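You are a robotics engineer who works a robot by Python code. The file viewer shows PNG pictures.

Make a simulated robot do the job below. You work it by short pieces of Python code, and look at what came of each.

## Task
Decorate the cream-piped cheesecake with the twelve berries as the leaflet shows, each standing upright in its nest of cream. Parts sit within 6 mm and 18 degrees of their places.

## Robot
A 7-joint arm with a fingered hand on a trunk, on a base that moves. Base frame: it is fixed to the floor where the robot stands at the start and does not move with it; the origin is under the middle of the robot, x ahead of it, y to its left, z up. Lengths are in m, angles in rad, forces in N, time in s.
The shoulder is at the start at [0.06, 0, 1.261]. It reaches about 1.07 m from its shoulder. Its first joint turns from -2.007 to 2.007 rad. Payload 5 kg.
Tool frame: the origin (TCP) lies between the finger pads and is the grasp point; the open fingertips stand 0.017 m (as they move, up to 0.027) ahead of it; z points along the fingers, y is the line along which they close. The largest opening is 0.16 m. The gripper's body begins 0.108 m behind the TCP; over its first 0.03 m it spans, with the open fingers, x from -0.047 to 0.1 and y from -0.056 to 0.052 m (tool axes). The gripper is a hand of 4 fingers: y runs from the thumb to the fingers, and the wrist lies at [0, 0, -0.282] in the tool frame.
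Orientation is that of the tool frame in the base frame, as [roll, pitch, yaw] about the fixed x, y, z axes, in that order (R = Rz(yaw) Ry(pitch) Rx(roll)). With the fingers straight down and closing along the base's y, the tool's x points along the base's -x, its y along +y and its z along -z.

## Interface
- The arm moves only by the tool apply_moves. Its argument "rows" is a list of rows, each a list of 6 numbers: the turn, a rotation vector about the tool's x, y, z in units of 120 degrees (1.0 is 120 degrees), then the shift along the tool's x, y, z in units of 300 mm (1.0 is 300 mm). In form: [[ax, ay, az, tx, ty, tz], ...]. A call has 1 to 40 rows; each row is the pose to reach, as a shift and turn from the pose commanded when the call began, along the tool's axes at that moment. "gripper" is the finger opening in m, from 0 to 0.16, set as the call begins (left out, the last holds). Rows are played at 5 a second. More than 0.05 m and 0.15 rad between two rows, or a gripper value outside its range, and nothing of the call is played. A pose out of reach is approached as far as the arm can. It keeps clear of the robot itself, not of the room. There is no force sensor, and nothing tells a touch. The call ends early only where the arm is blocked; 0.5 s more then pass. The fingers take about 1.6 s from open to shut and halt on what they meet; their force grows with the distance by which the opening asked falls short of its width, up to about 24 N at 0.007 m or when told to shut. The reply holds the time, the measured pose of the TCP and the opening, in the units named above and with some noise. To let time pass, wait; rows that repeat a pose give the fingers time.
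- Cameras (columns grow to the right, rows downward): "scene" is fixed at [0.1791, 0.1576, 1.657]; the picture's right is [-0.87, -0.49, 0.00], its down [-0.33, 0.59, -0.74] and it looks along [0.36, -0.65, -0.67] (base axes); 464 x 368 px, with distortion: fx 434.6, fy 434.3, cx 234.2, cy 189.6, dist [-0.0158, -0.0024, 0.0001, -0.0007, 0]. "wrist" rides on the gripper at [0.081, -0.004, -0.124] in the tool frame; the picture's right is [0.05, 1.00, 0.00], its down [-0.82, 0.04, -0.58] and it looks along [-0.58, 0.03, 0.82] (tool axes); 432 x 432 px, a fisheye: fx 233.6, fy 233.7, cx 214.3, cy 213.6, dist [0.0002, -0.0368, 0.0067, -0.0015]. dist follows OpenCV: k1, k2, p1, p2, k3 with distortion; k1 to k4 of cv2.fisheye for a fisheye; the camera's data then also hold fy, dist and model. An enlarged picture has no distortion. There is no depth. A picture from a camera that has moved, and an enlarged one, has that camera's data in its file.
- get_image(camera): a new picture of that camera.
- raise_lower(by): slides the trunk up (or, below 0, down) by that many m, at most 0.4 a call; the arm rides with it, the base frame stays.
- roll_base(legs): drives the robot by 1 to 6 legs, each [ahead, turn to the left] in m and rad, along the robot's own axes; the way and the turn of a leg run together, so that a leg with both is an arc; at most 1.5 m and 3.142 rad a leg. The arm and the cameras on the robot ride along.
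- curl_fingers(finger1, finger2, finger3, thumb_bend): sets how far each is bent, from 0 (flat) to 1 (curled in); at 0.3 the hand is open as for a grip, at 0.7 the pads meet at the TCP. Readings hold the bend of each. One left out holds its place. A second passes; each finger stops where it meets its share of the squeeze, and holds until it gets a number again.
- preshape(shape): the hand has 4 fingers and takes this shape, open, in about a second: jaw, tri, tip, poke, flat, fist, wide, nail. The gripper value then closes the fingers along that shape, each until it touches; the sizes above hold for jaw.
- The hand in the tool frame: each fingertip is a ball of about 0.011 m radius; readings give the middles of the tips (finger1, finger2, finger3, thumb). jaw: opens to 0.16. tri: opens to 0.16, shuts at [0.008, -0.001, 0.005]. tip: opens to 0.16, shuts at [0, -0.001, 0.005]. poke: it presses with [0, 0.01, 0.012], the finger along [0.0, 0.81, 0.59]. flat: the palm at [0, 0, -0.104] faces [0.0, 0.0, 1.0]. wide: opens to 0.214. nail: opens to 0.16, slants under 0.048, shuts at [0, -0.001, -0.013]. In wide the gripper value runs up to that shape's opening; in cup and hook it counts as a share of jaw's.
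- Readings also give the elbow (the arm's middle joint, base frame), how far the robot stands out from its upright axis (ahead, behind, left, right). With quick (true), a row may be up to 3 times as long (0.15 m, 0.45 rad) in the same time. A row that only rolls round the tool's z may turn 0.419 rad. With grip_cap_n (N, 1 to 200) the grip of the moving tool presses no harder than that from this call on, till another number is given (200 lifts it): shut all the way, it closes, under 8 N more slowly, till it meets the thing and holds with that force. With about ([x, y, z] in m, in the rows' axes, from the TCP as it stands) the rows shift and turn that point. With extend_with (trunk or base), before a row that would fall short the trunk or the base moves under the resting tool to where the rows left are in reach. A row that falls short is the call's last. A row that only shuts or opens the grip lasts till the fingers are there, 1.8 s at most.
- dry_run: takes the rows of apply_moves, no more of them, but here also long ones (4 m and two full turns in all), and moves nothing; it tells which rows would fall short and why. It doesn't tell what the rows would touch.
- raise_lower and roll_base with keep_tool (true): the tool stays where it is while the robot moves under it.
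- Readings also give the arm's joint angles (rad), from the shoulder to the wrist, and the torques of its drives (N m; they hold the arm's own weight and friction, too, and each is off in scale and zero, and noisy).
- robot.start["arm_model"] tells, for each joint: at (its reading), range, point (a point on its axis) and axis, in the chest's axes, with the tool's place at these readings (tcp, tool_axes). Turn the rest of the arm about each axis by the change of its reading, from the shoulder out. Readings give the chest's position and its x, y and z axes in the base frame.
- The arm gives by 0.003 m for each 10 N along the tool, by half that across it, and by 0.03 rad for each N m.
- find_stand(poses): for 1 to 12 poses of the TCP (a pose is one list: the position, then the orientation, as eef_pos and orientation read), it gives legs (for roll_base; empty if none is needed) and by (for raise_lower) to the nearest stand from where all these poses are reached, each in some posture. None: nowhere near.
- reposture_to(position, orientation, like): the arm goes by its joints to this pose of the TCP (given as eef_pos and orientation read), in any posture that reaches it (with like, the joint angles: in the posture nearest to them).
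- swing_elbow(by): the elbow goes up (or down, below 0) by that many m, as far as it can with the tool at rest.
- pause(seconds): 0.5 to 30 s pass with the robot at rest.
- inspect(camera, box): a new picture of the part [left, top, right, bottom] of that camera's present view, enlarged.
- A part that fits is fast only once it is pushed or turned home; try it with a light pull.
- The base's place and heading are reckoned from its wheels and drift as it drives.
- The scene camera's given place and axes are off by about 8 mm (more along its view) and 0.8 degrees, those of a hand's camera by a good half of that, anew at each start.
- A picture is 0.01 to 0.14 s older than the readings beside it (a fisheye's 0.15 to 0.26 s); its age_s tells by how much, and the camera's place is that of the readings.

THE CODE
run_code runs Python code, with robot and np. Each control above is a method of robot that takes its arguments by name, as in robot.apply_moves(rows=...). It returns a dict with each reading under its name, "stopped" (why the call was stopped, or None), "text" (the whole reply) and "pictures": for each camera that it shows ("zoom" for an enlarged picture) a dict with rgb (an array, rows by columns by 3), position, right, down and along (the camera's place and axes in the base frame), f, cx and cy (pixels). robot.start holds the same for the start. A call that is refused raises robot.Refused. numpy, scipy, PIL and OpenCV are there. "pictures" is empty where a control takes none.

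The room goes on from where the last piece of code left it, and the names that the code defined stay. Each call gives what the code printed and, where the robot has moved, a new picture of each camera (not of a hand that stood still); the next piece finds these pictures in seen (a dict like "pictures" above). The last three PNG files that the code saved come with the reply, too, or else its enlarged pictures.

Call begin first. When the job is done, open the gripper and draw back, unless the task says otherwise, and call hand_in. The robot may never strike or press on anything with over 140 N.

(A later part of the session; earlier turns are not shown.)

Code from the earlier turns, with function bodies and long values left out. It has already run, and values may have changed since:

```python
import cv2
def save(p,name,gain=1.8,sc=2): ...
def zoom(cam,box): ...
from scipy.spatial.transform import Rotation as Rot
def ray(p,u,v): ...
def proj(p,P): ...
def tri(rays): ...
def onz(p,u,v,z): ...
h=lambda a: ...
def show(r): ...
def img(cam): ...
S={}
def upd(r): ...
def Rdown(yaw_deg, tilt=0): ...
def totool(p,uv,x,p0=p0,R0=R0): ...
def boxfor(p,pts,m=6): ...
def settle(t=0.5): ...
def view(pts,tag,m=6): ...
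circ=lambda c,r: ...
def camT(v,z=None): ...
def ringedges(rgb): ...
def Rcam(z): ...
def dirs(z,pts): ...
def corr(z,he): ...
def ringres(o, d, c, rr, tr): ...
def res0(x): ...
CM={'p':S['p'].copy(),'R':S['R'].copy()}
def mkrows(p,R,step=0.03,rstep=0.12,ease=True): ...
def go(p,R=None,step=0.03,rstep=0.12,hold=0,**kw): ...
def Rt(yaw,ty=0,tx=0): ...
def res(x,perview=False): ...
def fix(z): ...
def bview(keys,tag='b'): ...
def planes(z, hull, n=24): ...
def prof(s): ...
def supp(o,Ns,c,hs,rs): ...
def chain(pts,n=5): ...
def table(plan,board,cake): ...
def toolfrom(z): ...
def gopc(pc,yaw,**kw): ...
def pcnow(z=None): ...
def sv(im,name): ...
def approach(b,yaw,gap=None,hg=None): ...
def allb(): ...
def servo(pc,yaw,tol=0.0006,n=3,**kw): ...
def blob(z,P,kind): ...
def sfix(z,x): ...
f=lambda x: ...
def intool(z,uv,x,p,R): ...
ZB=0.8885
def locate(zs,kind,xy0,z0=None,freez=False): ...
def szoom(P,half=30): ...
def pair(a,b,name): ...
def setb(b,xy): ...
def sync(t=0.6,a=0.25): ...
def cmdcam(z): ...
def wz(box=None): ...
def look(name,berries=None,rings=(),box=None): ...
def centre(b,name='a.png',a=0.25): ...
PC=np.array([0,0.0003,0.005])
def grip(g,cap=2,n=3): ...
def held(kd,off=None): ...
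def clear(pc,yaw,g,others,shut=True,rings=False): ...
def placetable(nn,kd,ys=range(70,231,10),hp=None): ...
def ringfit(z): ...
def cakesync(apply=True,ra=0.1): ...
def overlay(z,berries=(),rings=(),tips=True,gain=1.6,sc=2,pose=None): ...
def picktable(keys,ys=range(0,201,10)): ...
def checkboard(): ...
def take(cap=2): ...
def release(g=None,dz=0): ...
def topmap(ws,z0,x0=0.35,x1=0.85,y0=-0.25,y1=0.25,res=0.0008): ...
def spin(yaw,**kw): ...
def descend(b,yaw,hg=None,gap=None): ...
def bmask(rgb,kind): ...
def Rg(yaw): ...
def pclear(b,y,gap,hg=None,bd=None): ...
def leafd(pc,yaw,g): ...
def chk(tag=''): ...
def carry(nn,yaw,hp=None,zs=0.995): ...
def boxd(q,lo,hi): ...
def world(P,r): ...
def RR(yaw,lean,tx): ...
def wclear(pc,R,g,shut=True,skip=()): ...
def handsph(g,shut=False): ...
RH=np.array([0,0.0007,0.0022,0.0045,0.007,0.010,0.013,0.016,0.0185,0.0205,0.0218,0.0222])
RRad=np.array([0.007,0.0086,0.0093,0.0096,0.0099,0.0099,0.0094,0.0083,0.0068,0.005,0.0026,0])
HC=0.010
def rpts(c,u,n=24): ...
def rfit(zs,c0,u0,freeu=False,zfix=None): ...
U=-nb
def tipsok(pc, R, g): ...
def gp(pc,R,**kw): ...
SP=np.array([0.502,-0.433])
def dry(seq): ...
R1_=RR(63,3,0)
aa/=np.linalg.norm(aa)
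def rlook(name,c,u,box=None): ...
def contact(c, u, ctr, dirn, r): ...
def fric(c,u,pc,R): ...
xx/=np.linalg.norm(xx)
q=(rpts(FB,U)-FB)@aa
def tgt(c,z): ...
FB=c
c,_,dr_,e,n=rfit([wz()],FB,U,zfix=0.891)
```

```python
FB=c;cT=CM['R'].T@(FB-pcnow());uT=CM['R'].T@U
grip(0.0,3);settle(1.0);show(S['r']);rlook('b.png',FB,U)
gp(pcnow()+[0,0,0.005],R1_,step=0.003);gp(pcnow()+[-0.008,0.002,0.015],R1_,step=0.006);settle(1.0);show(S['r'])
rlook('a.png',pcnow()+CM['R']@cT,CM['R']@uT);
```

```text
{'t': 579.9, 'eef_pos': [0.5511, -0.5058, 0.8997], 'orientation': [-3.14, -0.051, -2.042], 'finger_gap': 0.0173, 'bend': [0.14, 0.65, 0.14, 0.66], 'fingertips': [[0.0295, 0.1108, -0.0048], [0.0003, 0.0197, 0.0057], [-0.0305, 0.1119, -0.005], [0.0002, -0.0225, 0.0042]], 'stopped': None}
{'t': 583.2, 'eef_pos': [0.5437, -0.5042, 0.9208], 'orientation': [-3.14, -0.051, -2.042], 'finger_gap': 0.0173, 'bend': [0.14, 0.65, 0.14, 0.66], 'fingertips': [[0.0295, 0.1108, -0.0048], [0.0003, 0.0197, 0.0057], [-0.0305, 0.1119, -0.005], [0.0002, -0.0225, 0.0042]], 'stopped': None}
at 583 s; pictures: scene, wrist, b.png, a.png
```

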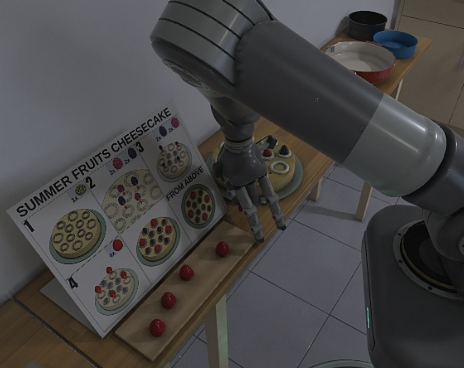

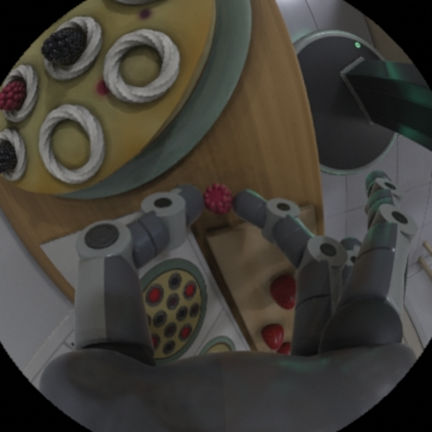

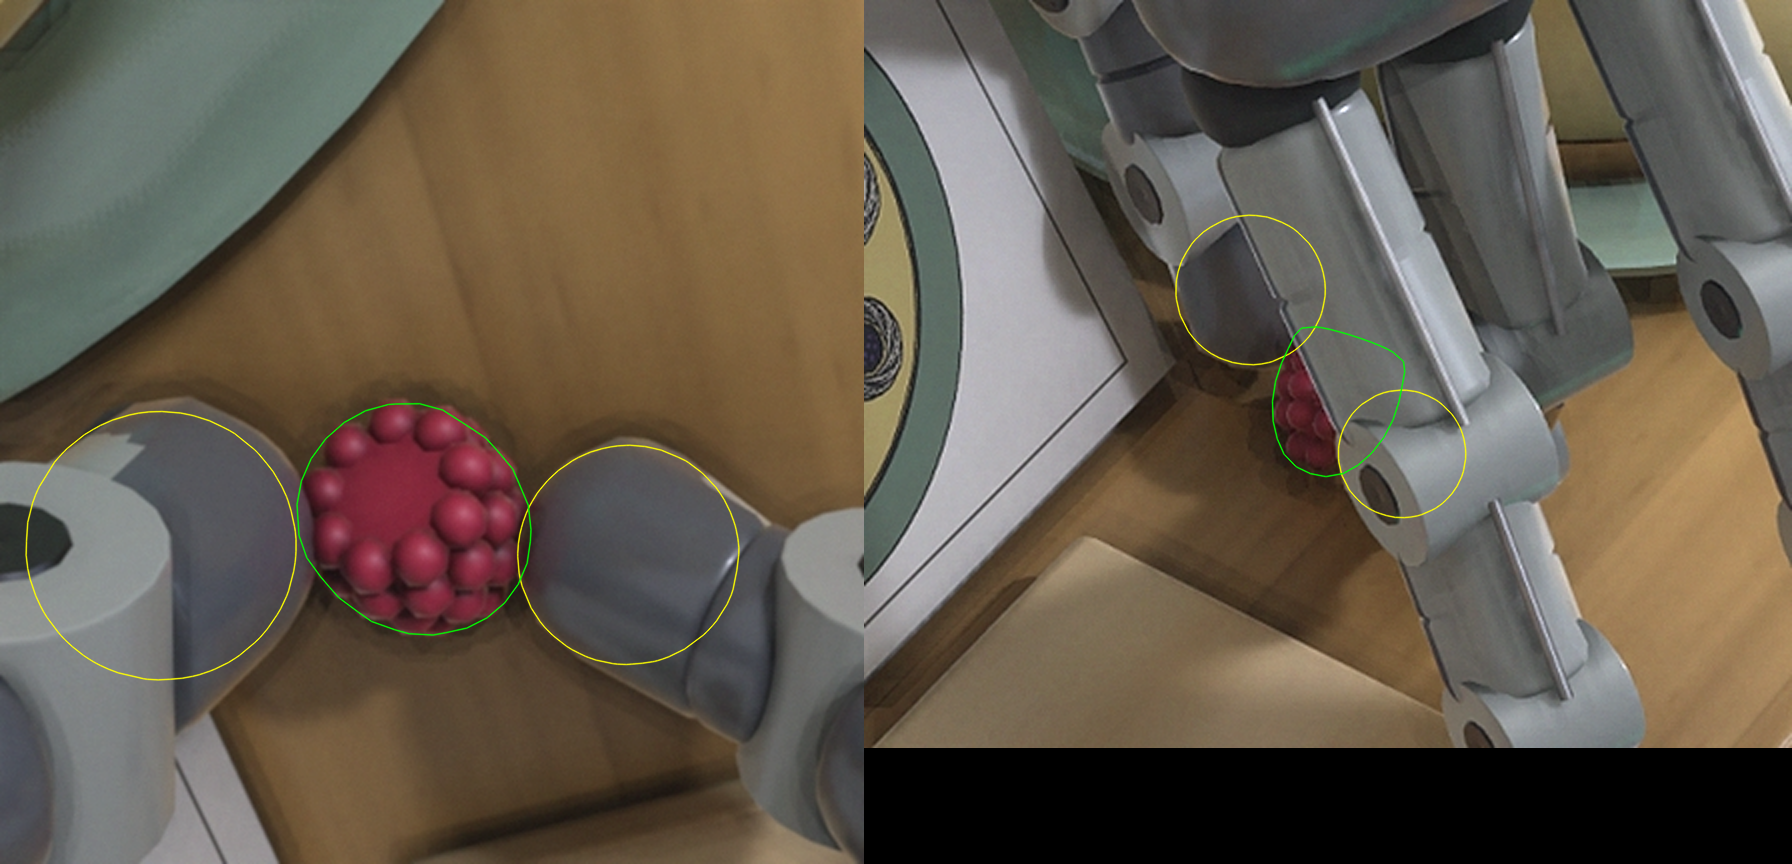

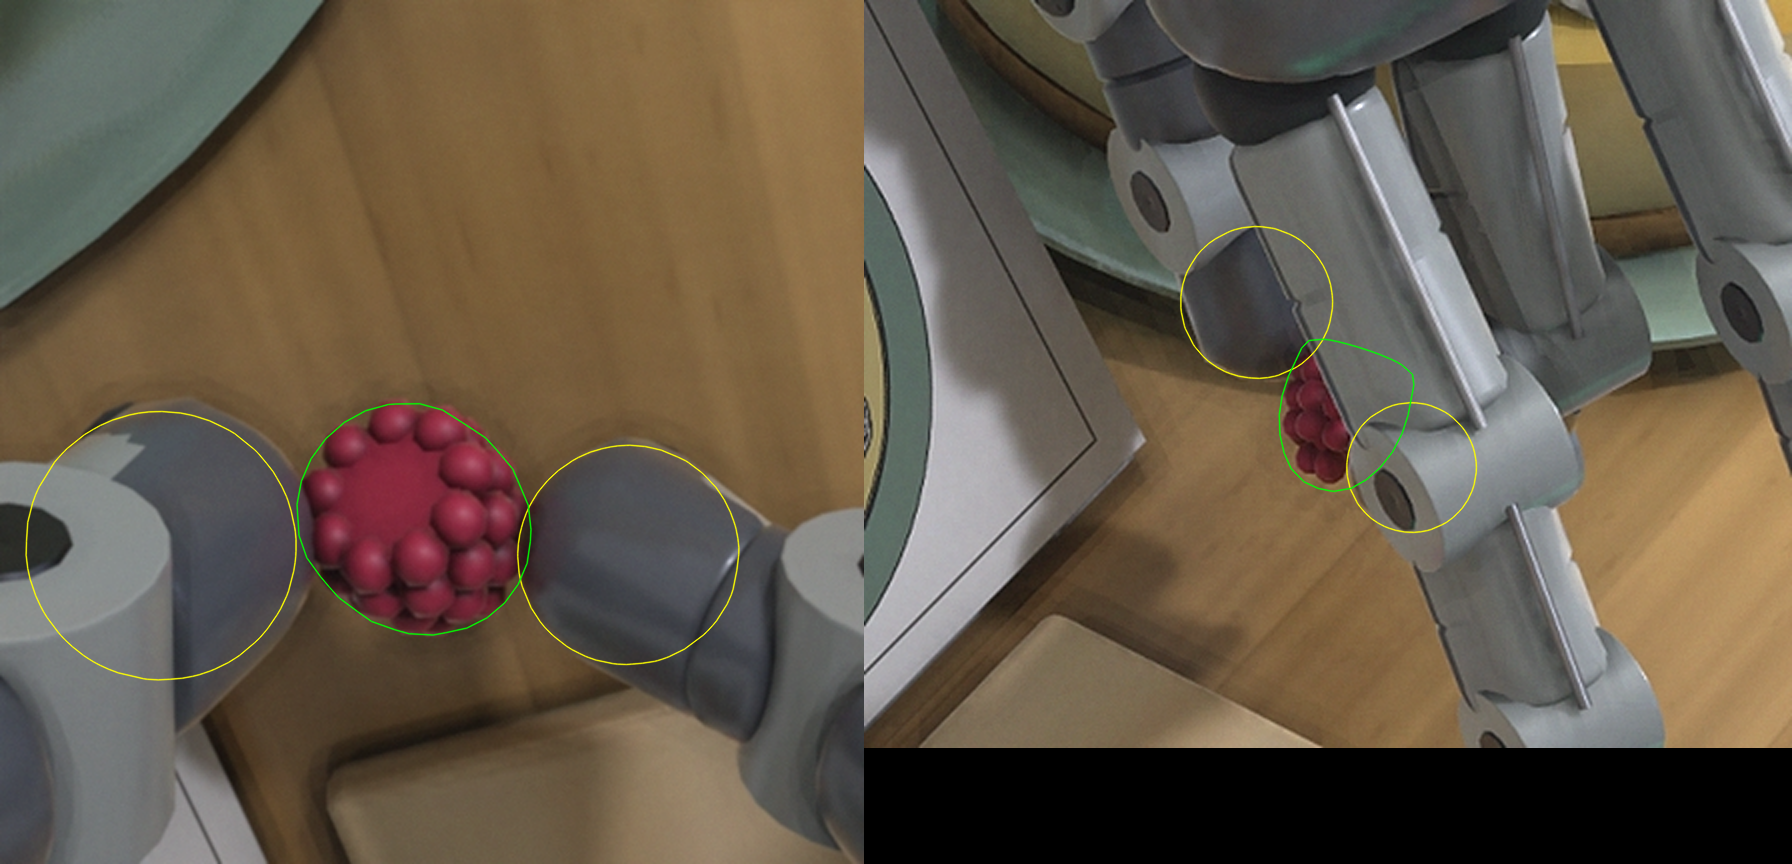

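```python
def pathclear(pa,Ra,pb,Rb,g=0.02,n=12):
    rv=Rot.from_matrix(Ra.T@Rb).as_rotvec();out=[]
    for t in np.linspace(0,1,n):
        R=Ra@Rot.from_rotvec(rv*t).as_matrix();p=(1-t)*(pa-Ra@PC)+t*(pb-Rb@PC);out.append(wclear(p+R@PC,R,g))
    return min(out)
def lows(R):
    s=handsph(0.019);s=s[np.linalg.norm(s[:,:3]-PC,axis=1)<0.05];hl=(((s[:,:3]-PC)@R.T)[:,2]-s[:,3]).min()
    return hl,rpts(R@cT,R@uT)[:,2].min()
for lean in (-34,-36,-38,-40):
    R=RR(52,lean,0);u=R@uT;print(lean,'tilt',np.degrees(np.arccos(u[2])).round(1),'az',np.degrees(np.arctan2(u[1],u[0])).round(),np.array(lows(R))*1000)
R2_=RR(52,-36,0);p1=np.r_[SP+[0.005,-0.005],0.925];p2=np.r_[SP,0.918]
print(pathclear(pcnow(),R1_,p1,R1_),pathclear(p1,R1_,p2,R2_))
assert pathclear(pcnow(),R1_,p1,R1_)[0]>0.006 and pathclear(p1,R1_,p2,R2_)[0]>0.006
gp(p1,R1_,step=0.012);chk('board');gp(p2,R2_,rstep=0.07);chk('lean');print(sync(a=0.4)[1:])
gp(p2-[0,0,0.008],R2_,step=0.004);print(sync(a=0.4)[1:],pcnow(),S['r']['joint angles'])
rlook('a.png',pcnow()+CM['R']@cT,CM['R']@uT);
```

```text
-34 tilt 93.6 az 78.0 [-14.8378 -13.6385]
-36 tilt 91.8 az 78.0 [-14.7731 -13.548 ]
-38 tilt 90.0 az 78.0 [-14.6925 -13.4433]
-40 tilt 88.2 az 78.0 [-14.5961 -13.4177]
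(np.float64(0.012637956476242494), 'leaf') (np.float64(0.014726887952620817), 'board')
(array([-0.4,  0.5,  0.4]), array([-2.1,  3.9, -4.2]))
(array([-0.7,  0. , -0.4]), array([-1.8,  3.6, -4.5])) [ 0.5017 -0.433   0.9098] [0.436, 0.845, -0.618, 2.34, 1.276, 1.255, 1.354]
at 592 s; pictures: scene, wrist, a.png
```

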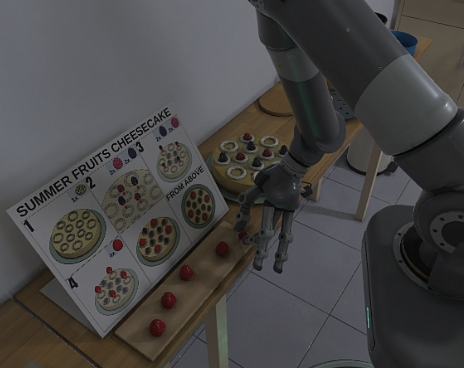

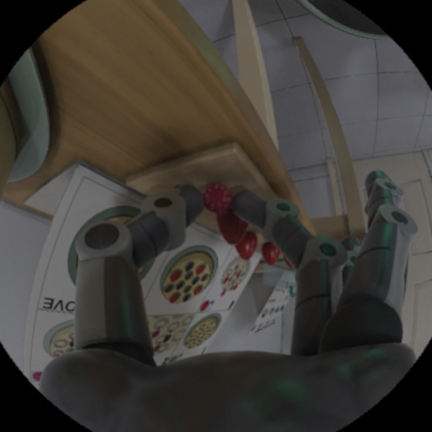

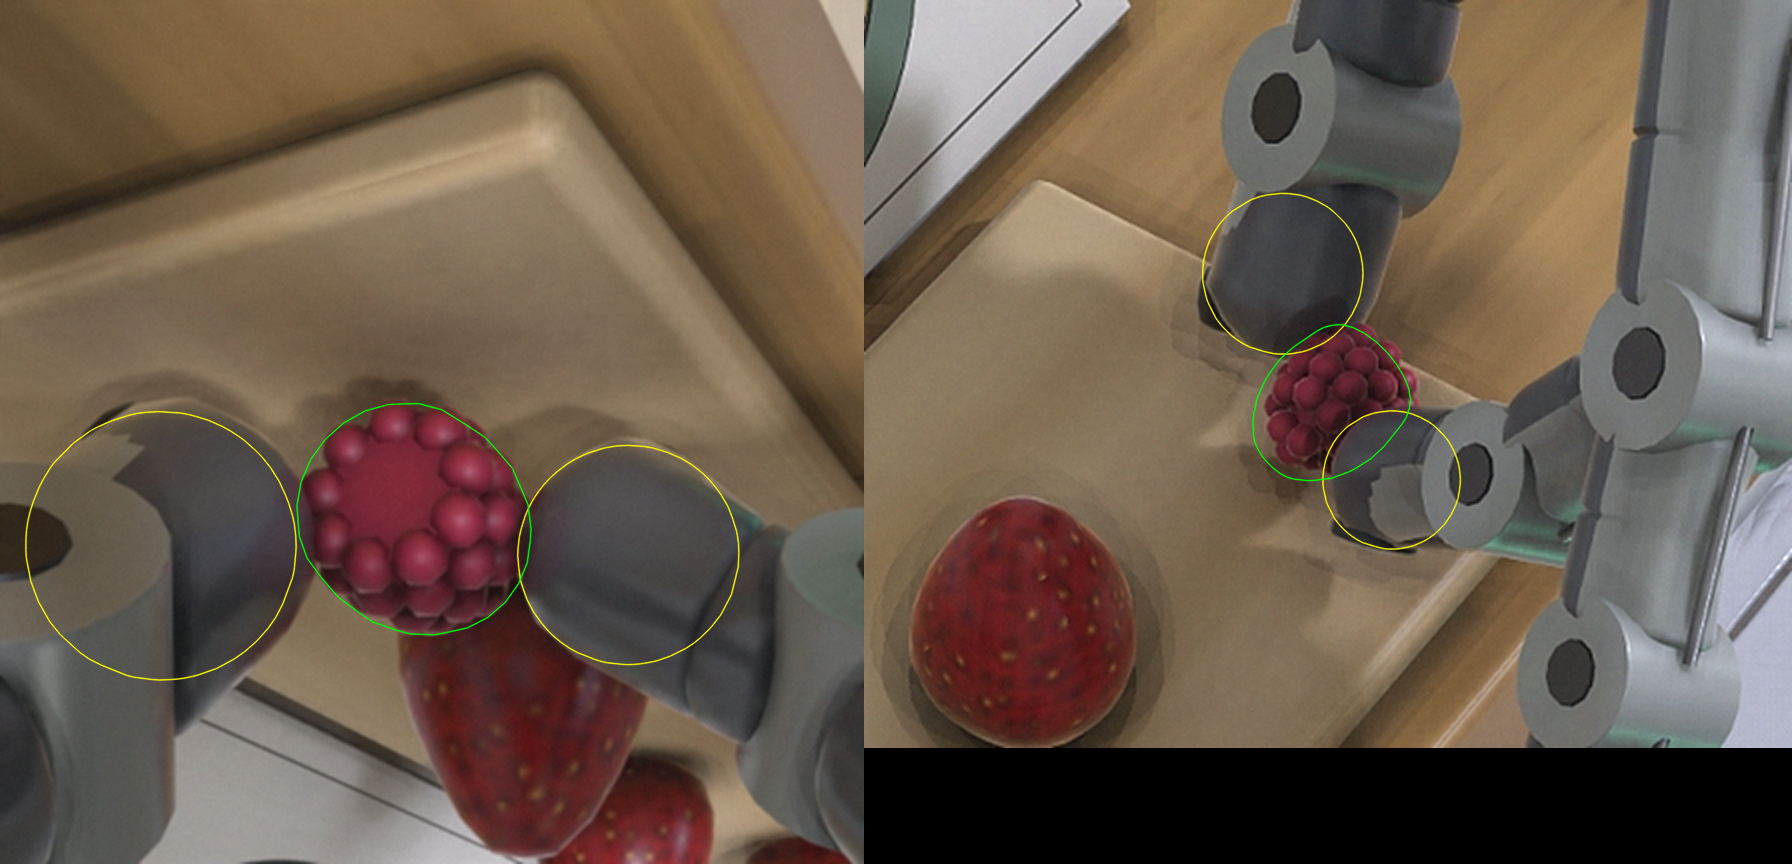

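```python
gp(np.r_[SP,ZB+0.0152],R2_,step=0.002);print(sync(a=0.2)[1:]);show(S['r'])
cL=pcnow()+CM['R']@cT;uL=CM['R']@uT;cL[2]=ZB+0.0098
grip(0.0235,2,n=4);settle(1.5);show(S['r']);rlook('b.png',cL,uL)
grip(0.032,2,n=3);settle(1.0)
gp(pcnow()+[0,0,0.03],R2_,step=0.006);gp(np.r_[SP,0.965],RR(70,0,0),rstep=0.09,gripper=0.036);print(sync(1.0,a=0.4)[1:])
zL=wz([165,110,275,220]);sL=szoom(cL,20)
c,u,dr_,e,n=rfit([zL,sL],cL,uL,True);print(c,u,'tilt',np.degrees(np.arccos(u[2])),'az',np.degrees(np.arctan2(u[1],u[0])),dr_,e,n)
ims=[]
for zz,g in ((zL,1.7),(sL,2.1)):
    im=overlay(zz,gain=g,tips=False);zf=zz if zz.get('cam')=='scene' else fix(zz)
    cv2.polylines(im,[cv2.convexHull(np.round((proj(zf,rpts(c,u))*2+.5)*8).astype(np.int32))],True,(0,255,0),1,cv2.LINE_AA,3);ims.append(im)
pair(*ims,'a.png')
```

```text
(array([0.1, 0.5, 1.5]), array([ 4. ,  2.3, -0.7]))
{'t': 593.9, 'eef_pos': [0.5006, -0.4342, 0.9093], 'orientation': [-3.139, 0.626, -2.234], 'finger_gap': 0.0172, 'bend': [0.14, 0.65, 0.14, 0.66], 'fingertips': [[0.0295, 0.1108, -0.0048], [0.0003, 0.0197, 0.0057], [-0.0305, 0.1119, -0.005], [-0.0002, -0.0211, 0.0041]], 'stopped': None}
{'t': 596.8, 'eef_pos': [0.4994, -0.4354, 0.909], 'orientation': [-3.139, 0.626, -2.234], 'finger_gap': 0.0225, 'bend': [0.14, 0.64, 0.14, 0.65], 'fingertips': [[0.0295, 0.1108, -0.0048], [0.0004, 0.0228, 0.0069], [-0.0305, 0.1119, -0.005], [0.0008, -0.0243, 0.004]], 'stopped': None}
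(array([ 0.7,  0.4, -0.7]), array([ 1. , -1.8,  1. ]))
[ 0.501  -0.4278  0.9002] [0.2796 0.9588 0.0495] tilt 87.16161142156736 az 73.74443474162078 -6.346747326517559e-05 0.3132903799175325 2
at 605 s; pictures: scene, wrist, b.png, a.png
```

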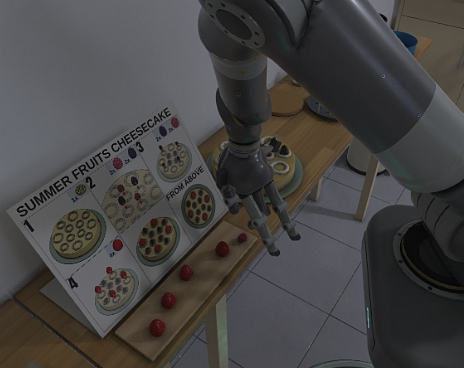

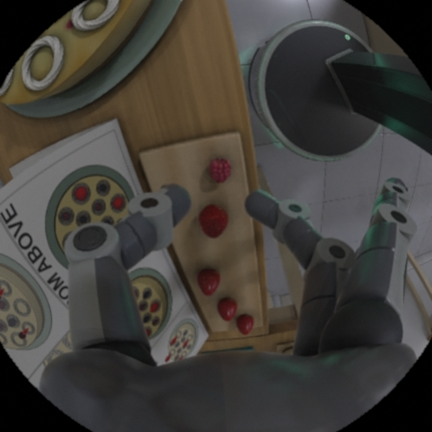

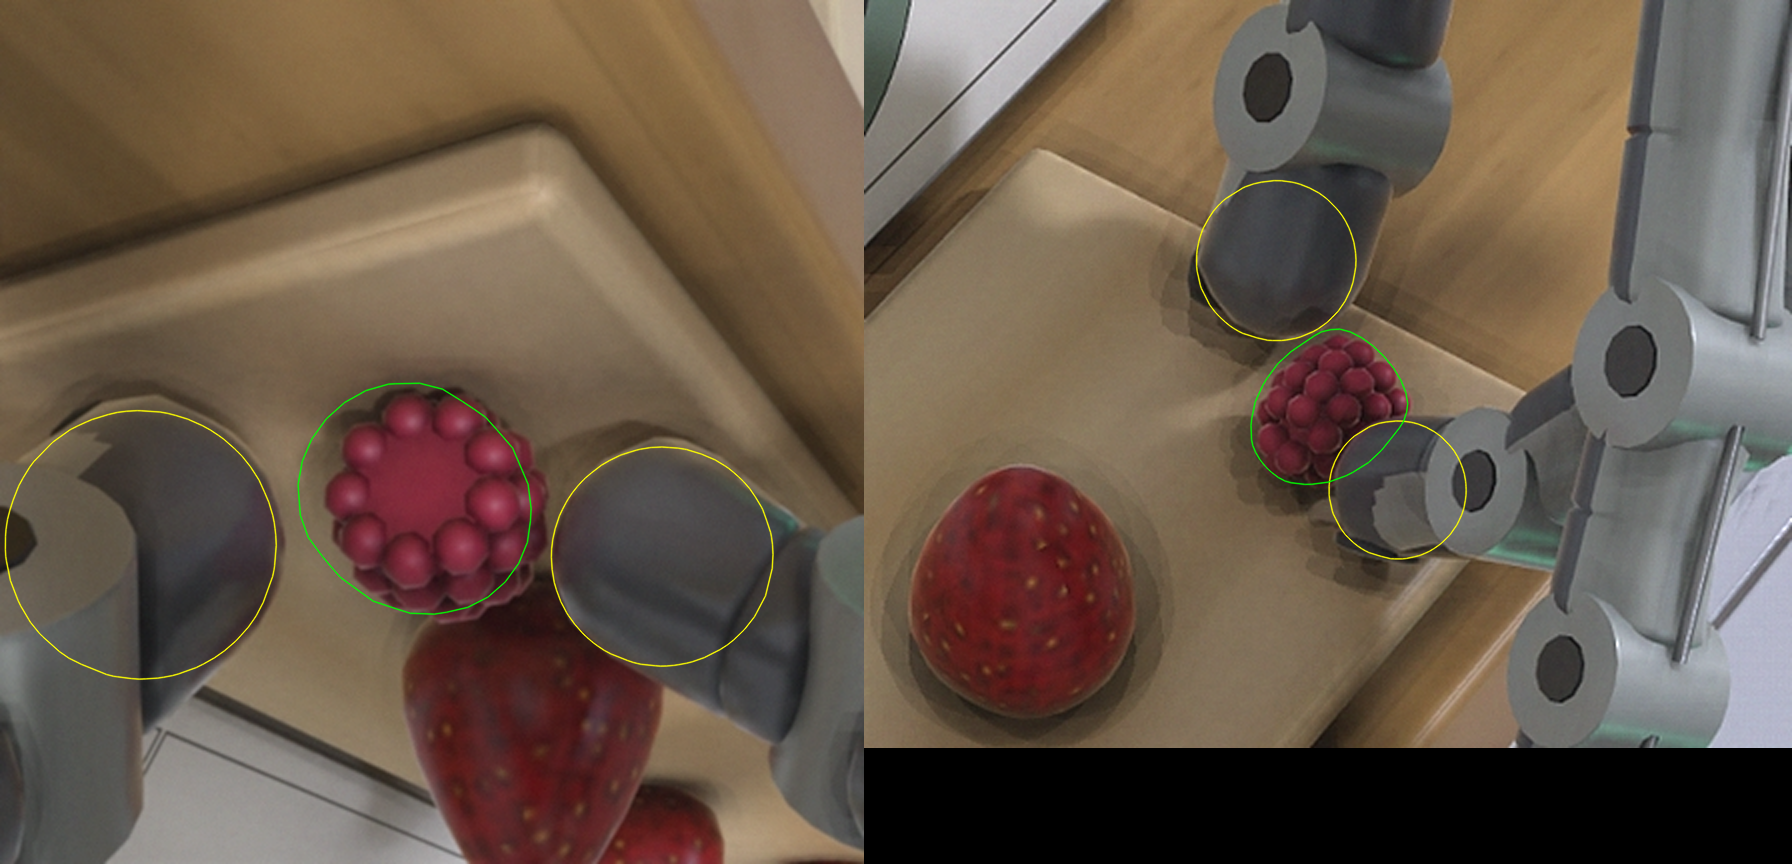

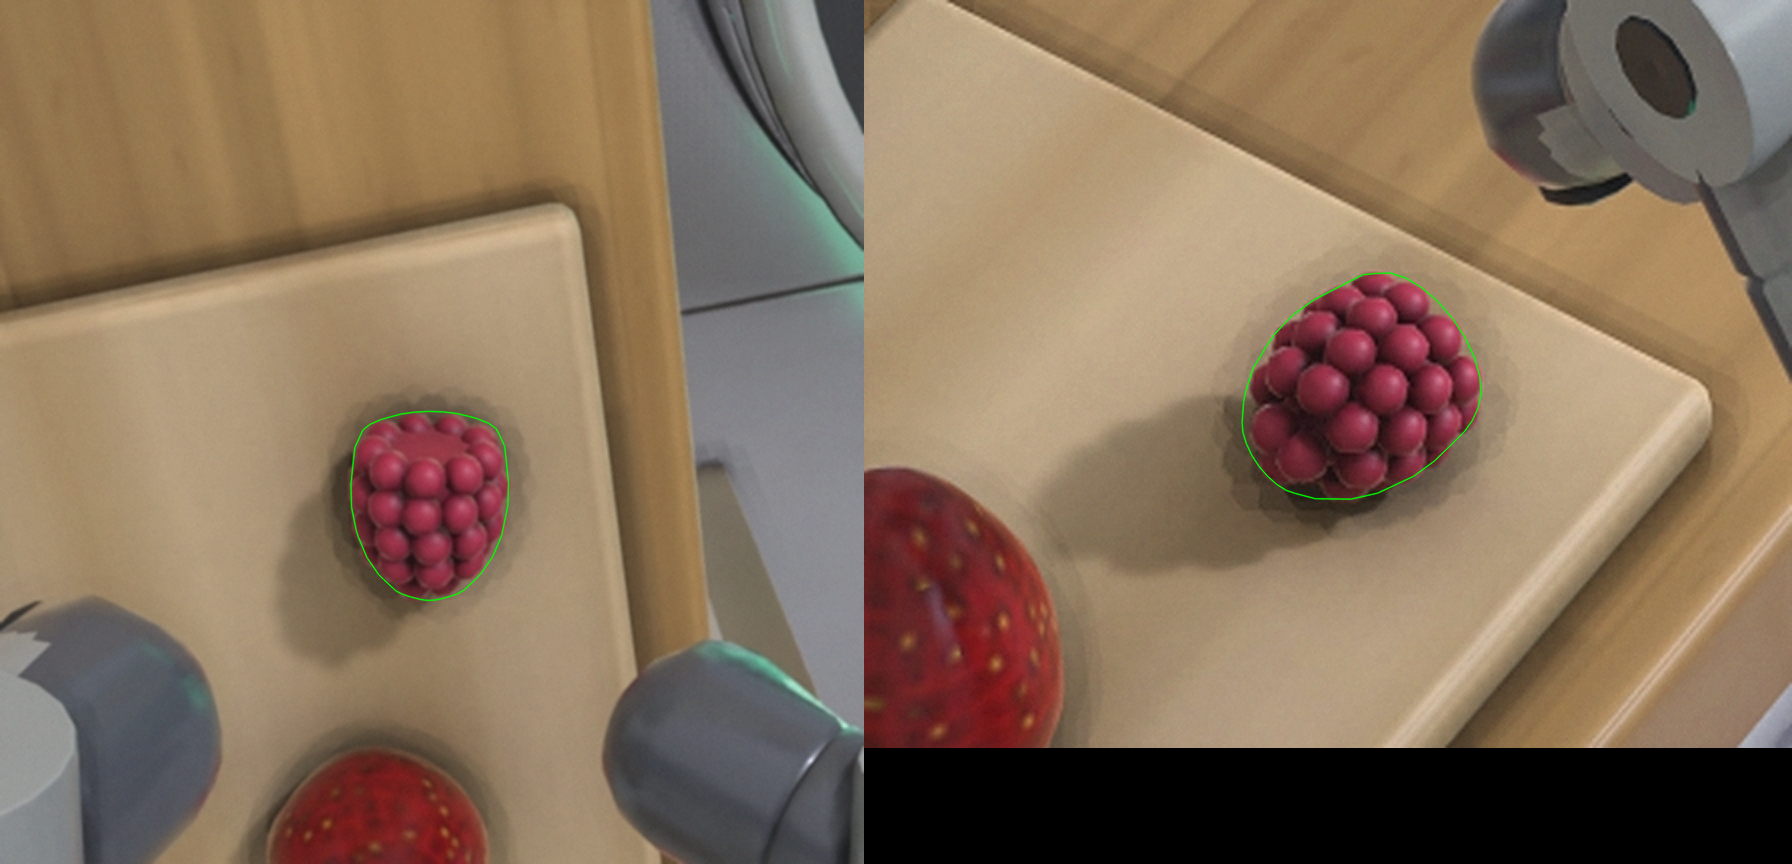

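```python
cL=c.copy();cL[2]=0.8999;uL=np.array([np.cos(np.radians(74.5)),np.sin(np.radians(74.5)),0]);ZB2=0.8897
R3_=RR(74.5,47,0);R4_=RR(50,-43,0)
def handlow(R):
    s=handsph(0.019);s=s[np.linalg.norm(s[:,:3]-PC,axis=1)<0.05];return (((s[:,:3]-PC)@R.T)[:,2]-s[:,3]).min()
print(handlow(R3_),handlow(R4_))
zg=ZB2-handlow(R3_)+0.0006
def tg2(c,z): return np.r_[(c+0.0025*uL)[:2],z]
print(fric(cL,uL,tg2(cL,zg),R3_),tipsok(tg2(cL,zg),R3_,0.032),pathclear(pcnow(),CM['R'],tg2(cL,0.945),R3_,0.032))
gp(tg2(cL,0.945),R3_,rstep=0.09,gripper=0.032);print(sync(a=0.4)[1:],S['r']['joint angles'])
gp(tg2(cL,0.915),R3_,step=0.008);print(sync(a=0.4)[1:])
c,u,dr_,e,n=rfit([wz()],cL,uL,zfix=0.8999);print(c,dr_,e);rlook('a.png',c,uL);
```

```text
-0.014135702858452509 -0.014421963839481208
(np.float64(14.0), np.float64(16.0)) (13, 'bo') (np.float64(0.039844554551649175), 'S1')
(array([-0.8, -0.8,  0. ]), array([ 1.3, -4.1,  4.2])) [-0.913, 1.51, -1.229, 2.073, 0.515, 1.114, 2.716]
(array([0.2, 0. , 0. ]), array([-4.3,  1.4, -2. ]))
[ 0.501  -0.4274  0.8999] -0.00015345535657245251 0.16814289653155723
at 611 s; pictures: scene, wrist, a.png
```

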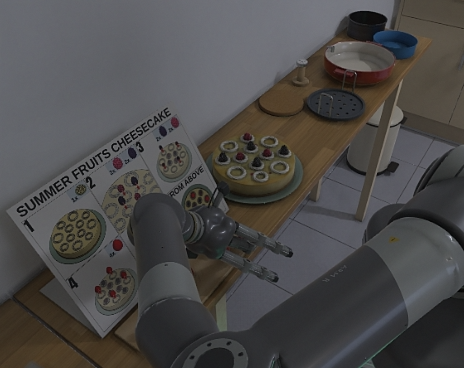

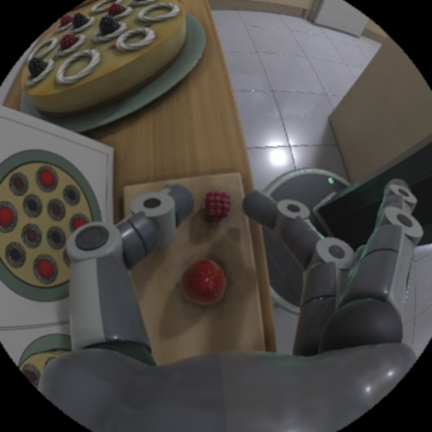

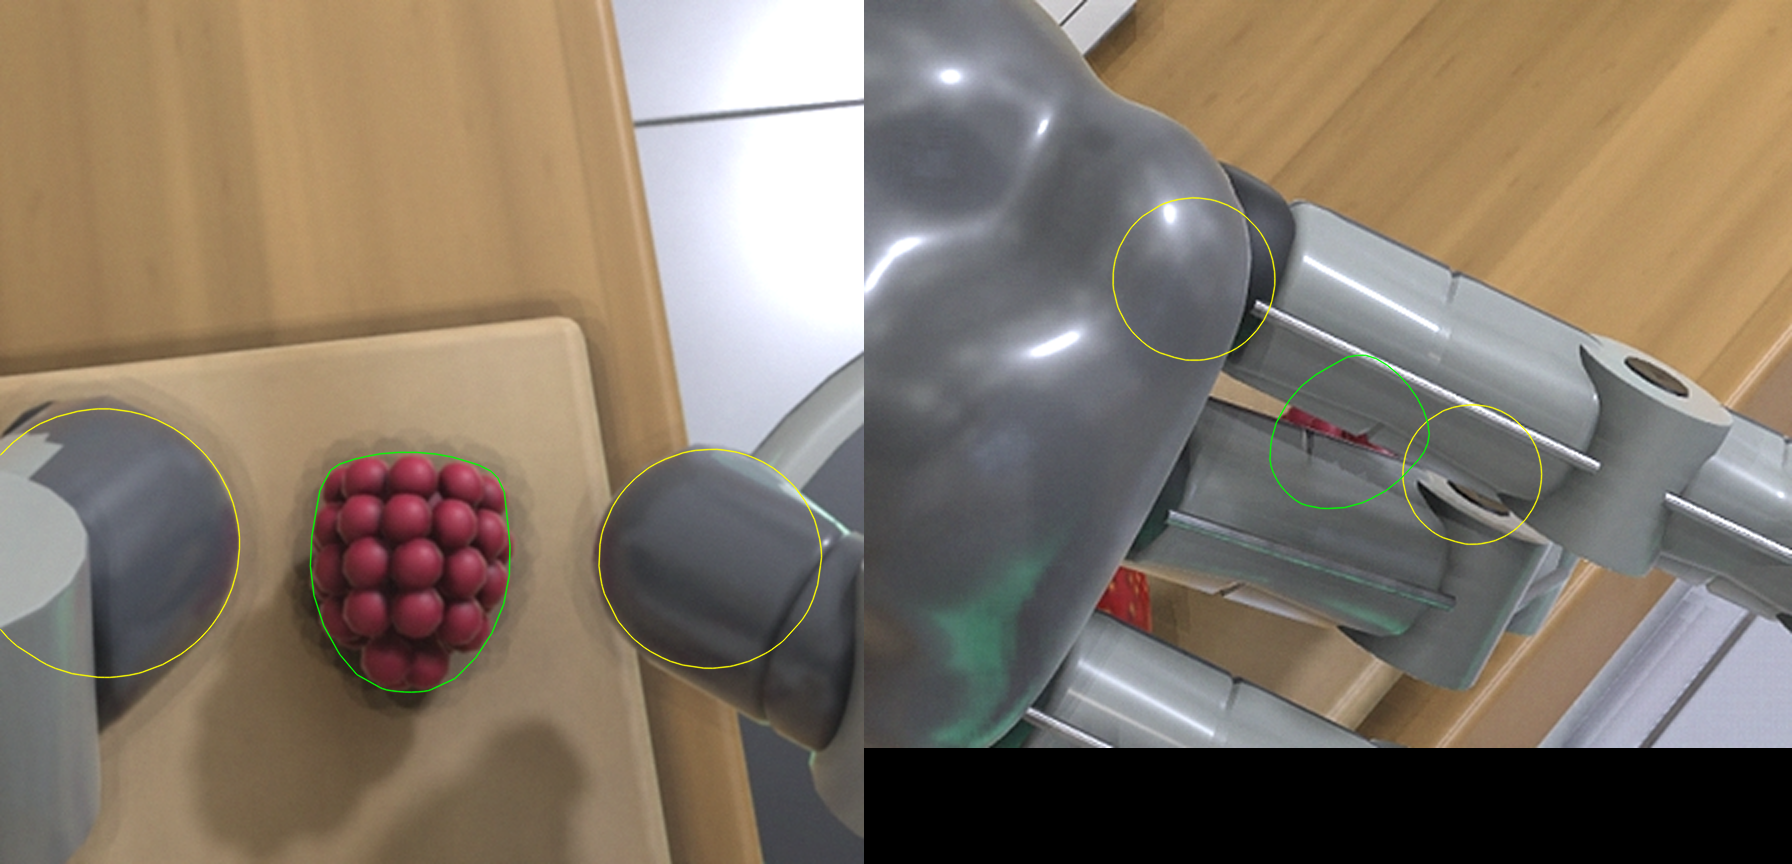

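```python
print(S['r']['elbow']);cL=c
gp(tg2(cL,zg)-0.0005*R3_[:,1],R3_,step=0.003);print(sync(a=0.25)[1:]);show(S['r'])
c,u,dr_,e,n=rfit([wz()],cL,uL,zfix=0.8999);cT=CM['R'].T@(c-pcnow());uT=CM['R'].T@uL;print(c,e,(c-pcnow())*1000,cT*1000)
assert abs(cT[1])<0.0015 and abs((pcnow()-c)@uL-0.0025)<0.0015
grip(0.0,3);settle(1.0);show(S['r']);rlook('b.png',c,uL)
gp(pcnow()+[0,0,0.016],R3_,step=0.004);settle(0.6);show(S['r']);rlook('a.png',pcnow()+CM['R']@cT,CM['R']@uT);
```

```text
[0.2756, 0.0183, 1.2441]
(array([ 0.7, -0.2,  0.3]), array([-4.1,  1.4, -1.5]))
{'t': 613.4, 'eef_pos': [0.5043, -0.4224, 0.9085], 'orientation': [3.136, -0.822, -1.84], 'finger_gap': 0.0331, 'bend': [0.01, 0.62, 0.02, 0.62], 'fingertips': [[0.0299, 0.125, -0.0155], [-0.0003, 0.0272, 0.0064], [-0.0304, 0.1249, -0.0151], [0.0002, -0.0276, 0.005]], 'stopped': None}
[ 0.5007 -0.427   0.8999] 0.16088117763687526 [-1.6176 -1.7695 -4.6032] [-1.9104  1.0815  4.7029]
{'t': 616.1, 'eef_pos': [0.5044, -0.4223, 0.9086], 'orientation': [3.136, -0.822, -1.84], 'finger_gap': 0.015, 'bend': [0.14, 0.66, 0.14, 0.67], 'fingertips': [[0.03, 0.1108, -0.0041], [0.0009, 0.019, 0.007], [-0.0297, 0.1114, -0.0037], [0.0003, -0.0189, 0.0041]], 'stopped': None}
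{'t': 618.6, 'eef_pos': [0.5032, -0.4209, 0.9232], 'orientation': [3.136, -0.822, -1.84], 'finger_gap': 0.015, 'bend': [0.14, 0.66, 0.14, 0.67], 'fingertips': [[0.03, 0.1108, -0.0041], [0.0009, 0.019, 0.007], [-0.0297, 0.1114, -0.0037], [0.0003, -0.0189, 0.0041]], 'stopped': None}
at 619 s; pictures: scene, wrist, b.png, a.png
```

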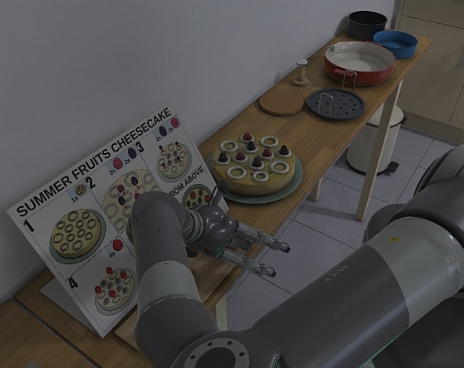

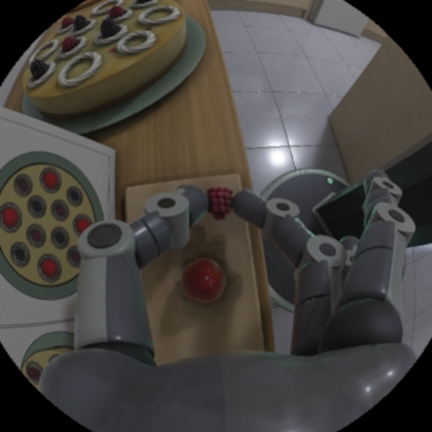

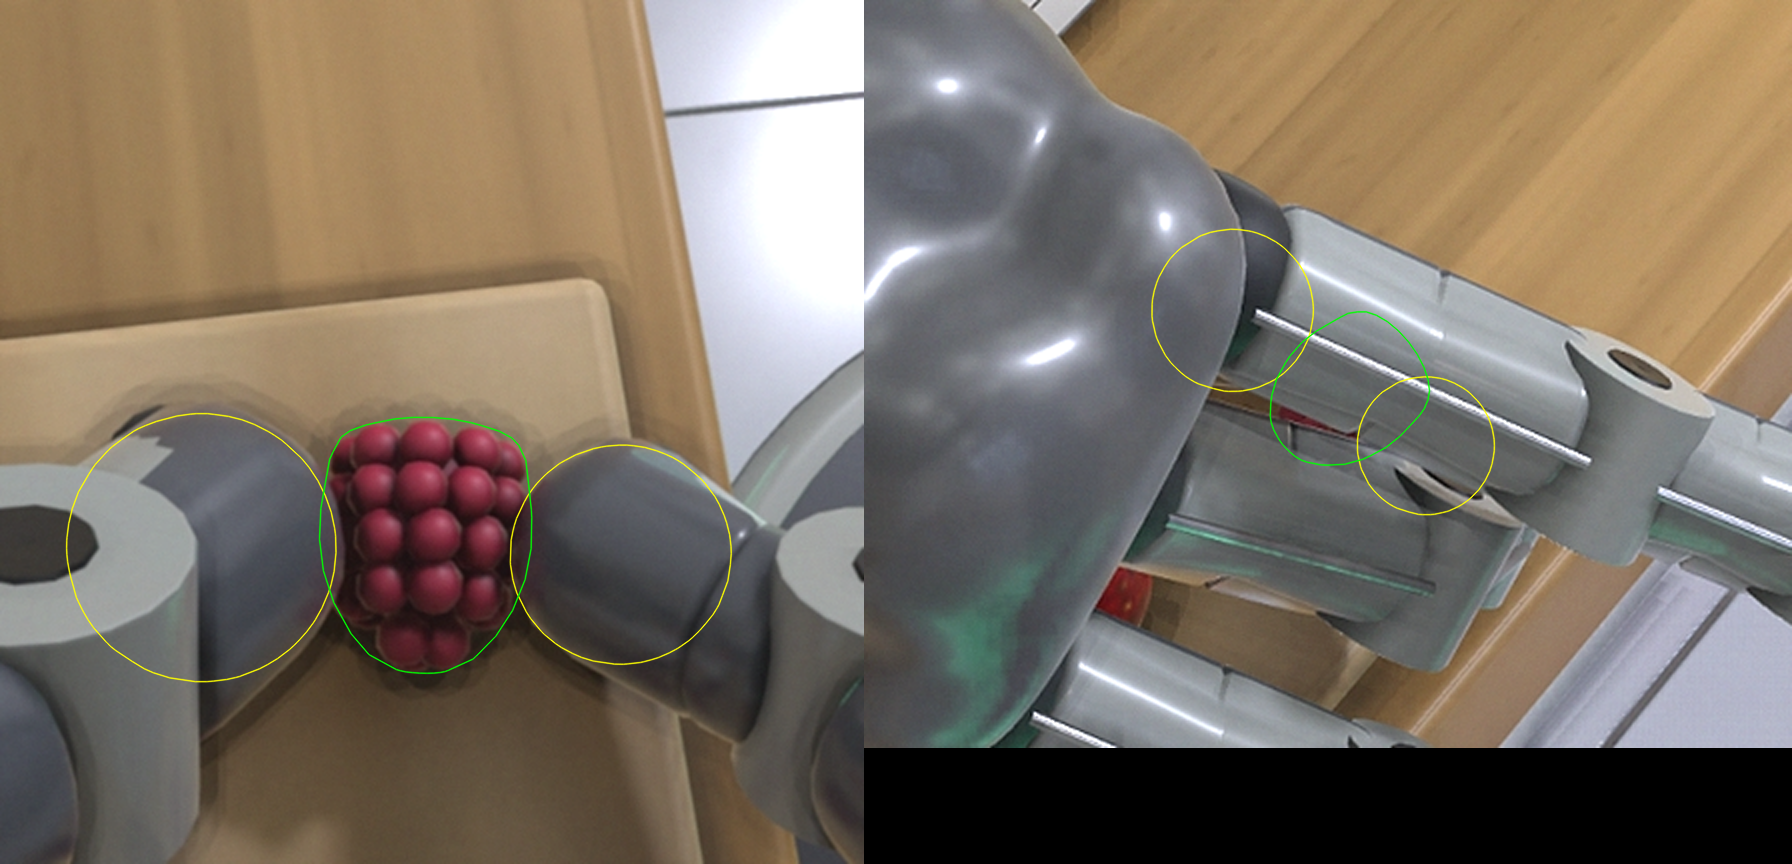

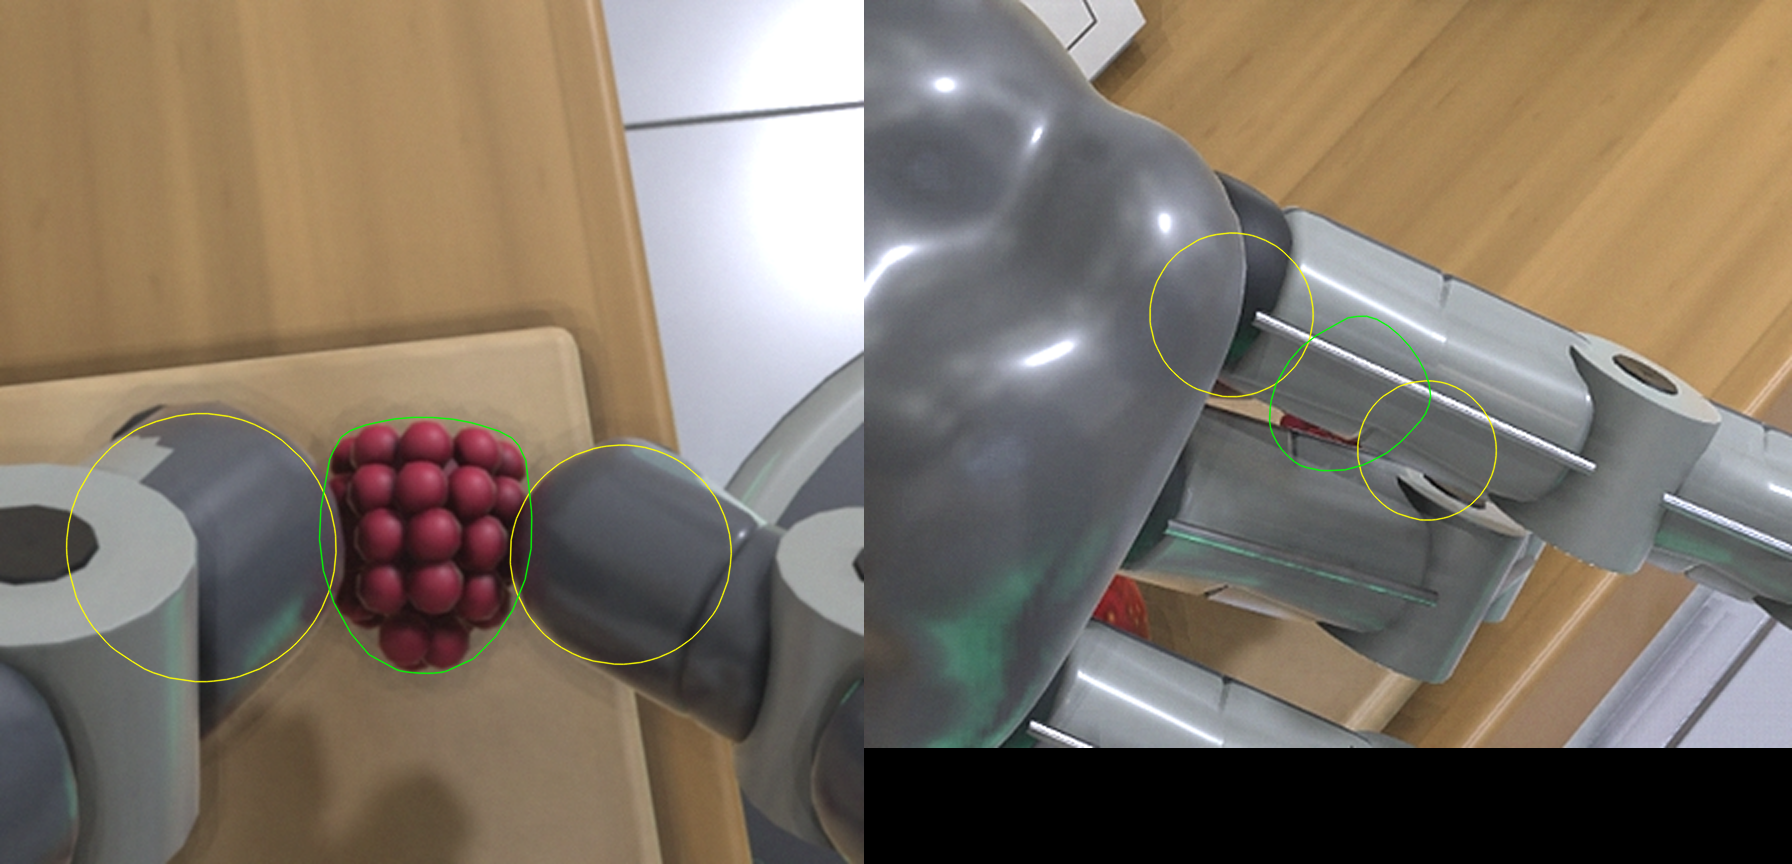

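```python
SP2=np.array([0.506,-0.432]);pm=np.r_[SP2,0.922];Rm=RR(68,0,0)
print(pathclear(pcnow(),R3_,pm,Rm),pathclear(pm,Rm,np.r_[SP2,0.918],R4_),R4_@uT,tipsok(np.r_[SP2,0.904],R4_,0.03))
assert pathclear(pcnow(),R3_,pm,Rm)[0]>0.008 and pathclear(pm,Rm,np.r_[SP2,0.918],R4_)[0]>0.008
gp(pm,Rm,rstep=0.07);chk('mid');gp(np.r_[SP2,0.918],R4_,rstep=0.07);chk('lean');print(sync(a=0.4)[1:],S['r']['joint angles'])
gp(np.r_[SP2,0.910],R4_,step=0.003);print(sync(a=0.4)[1:],S['r']['finger_gap'],lows(R4_))
rlook('a.png',pcnow()+CM['R']@cT,CM['R']@uT);
```

```text
(np.float64(0.0175290512115163), 'board') (np.float64(0.015078036160518872), 'board') [-0.0005  0.      1.    ] (18, 'bo')
(array([ 0.5, -0.4,  0.1]), array([-3.2, -0.3, -1.4])) [0.424, 0.949, -0.689, 2.327, 1.244, 1.534, 1.206]
(array([-1.1,  0.2, -0.1]), array([-2.3, -0.8, -1.8])) 0.0149 (np.float64(-0.014421963839481208), np.float64(-0.012139953100471732))
at 629 s; pictures: scene, wrist, a.png
```

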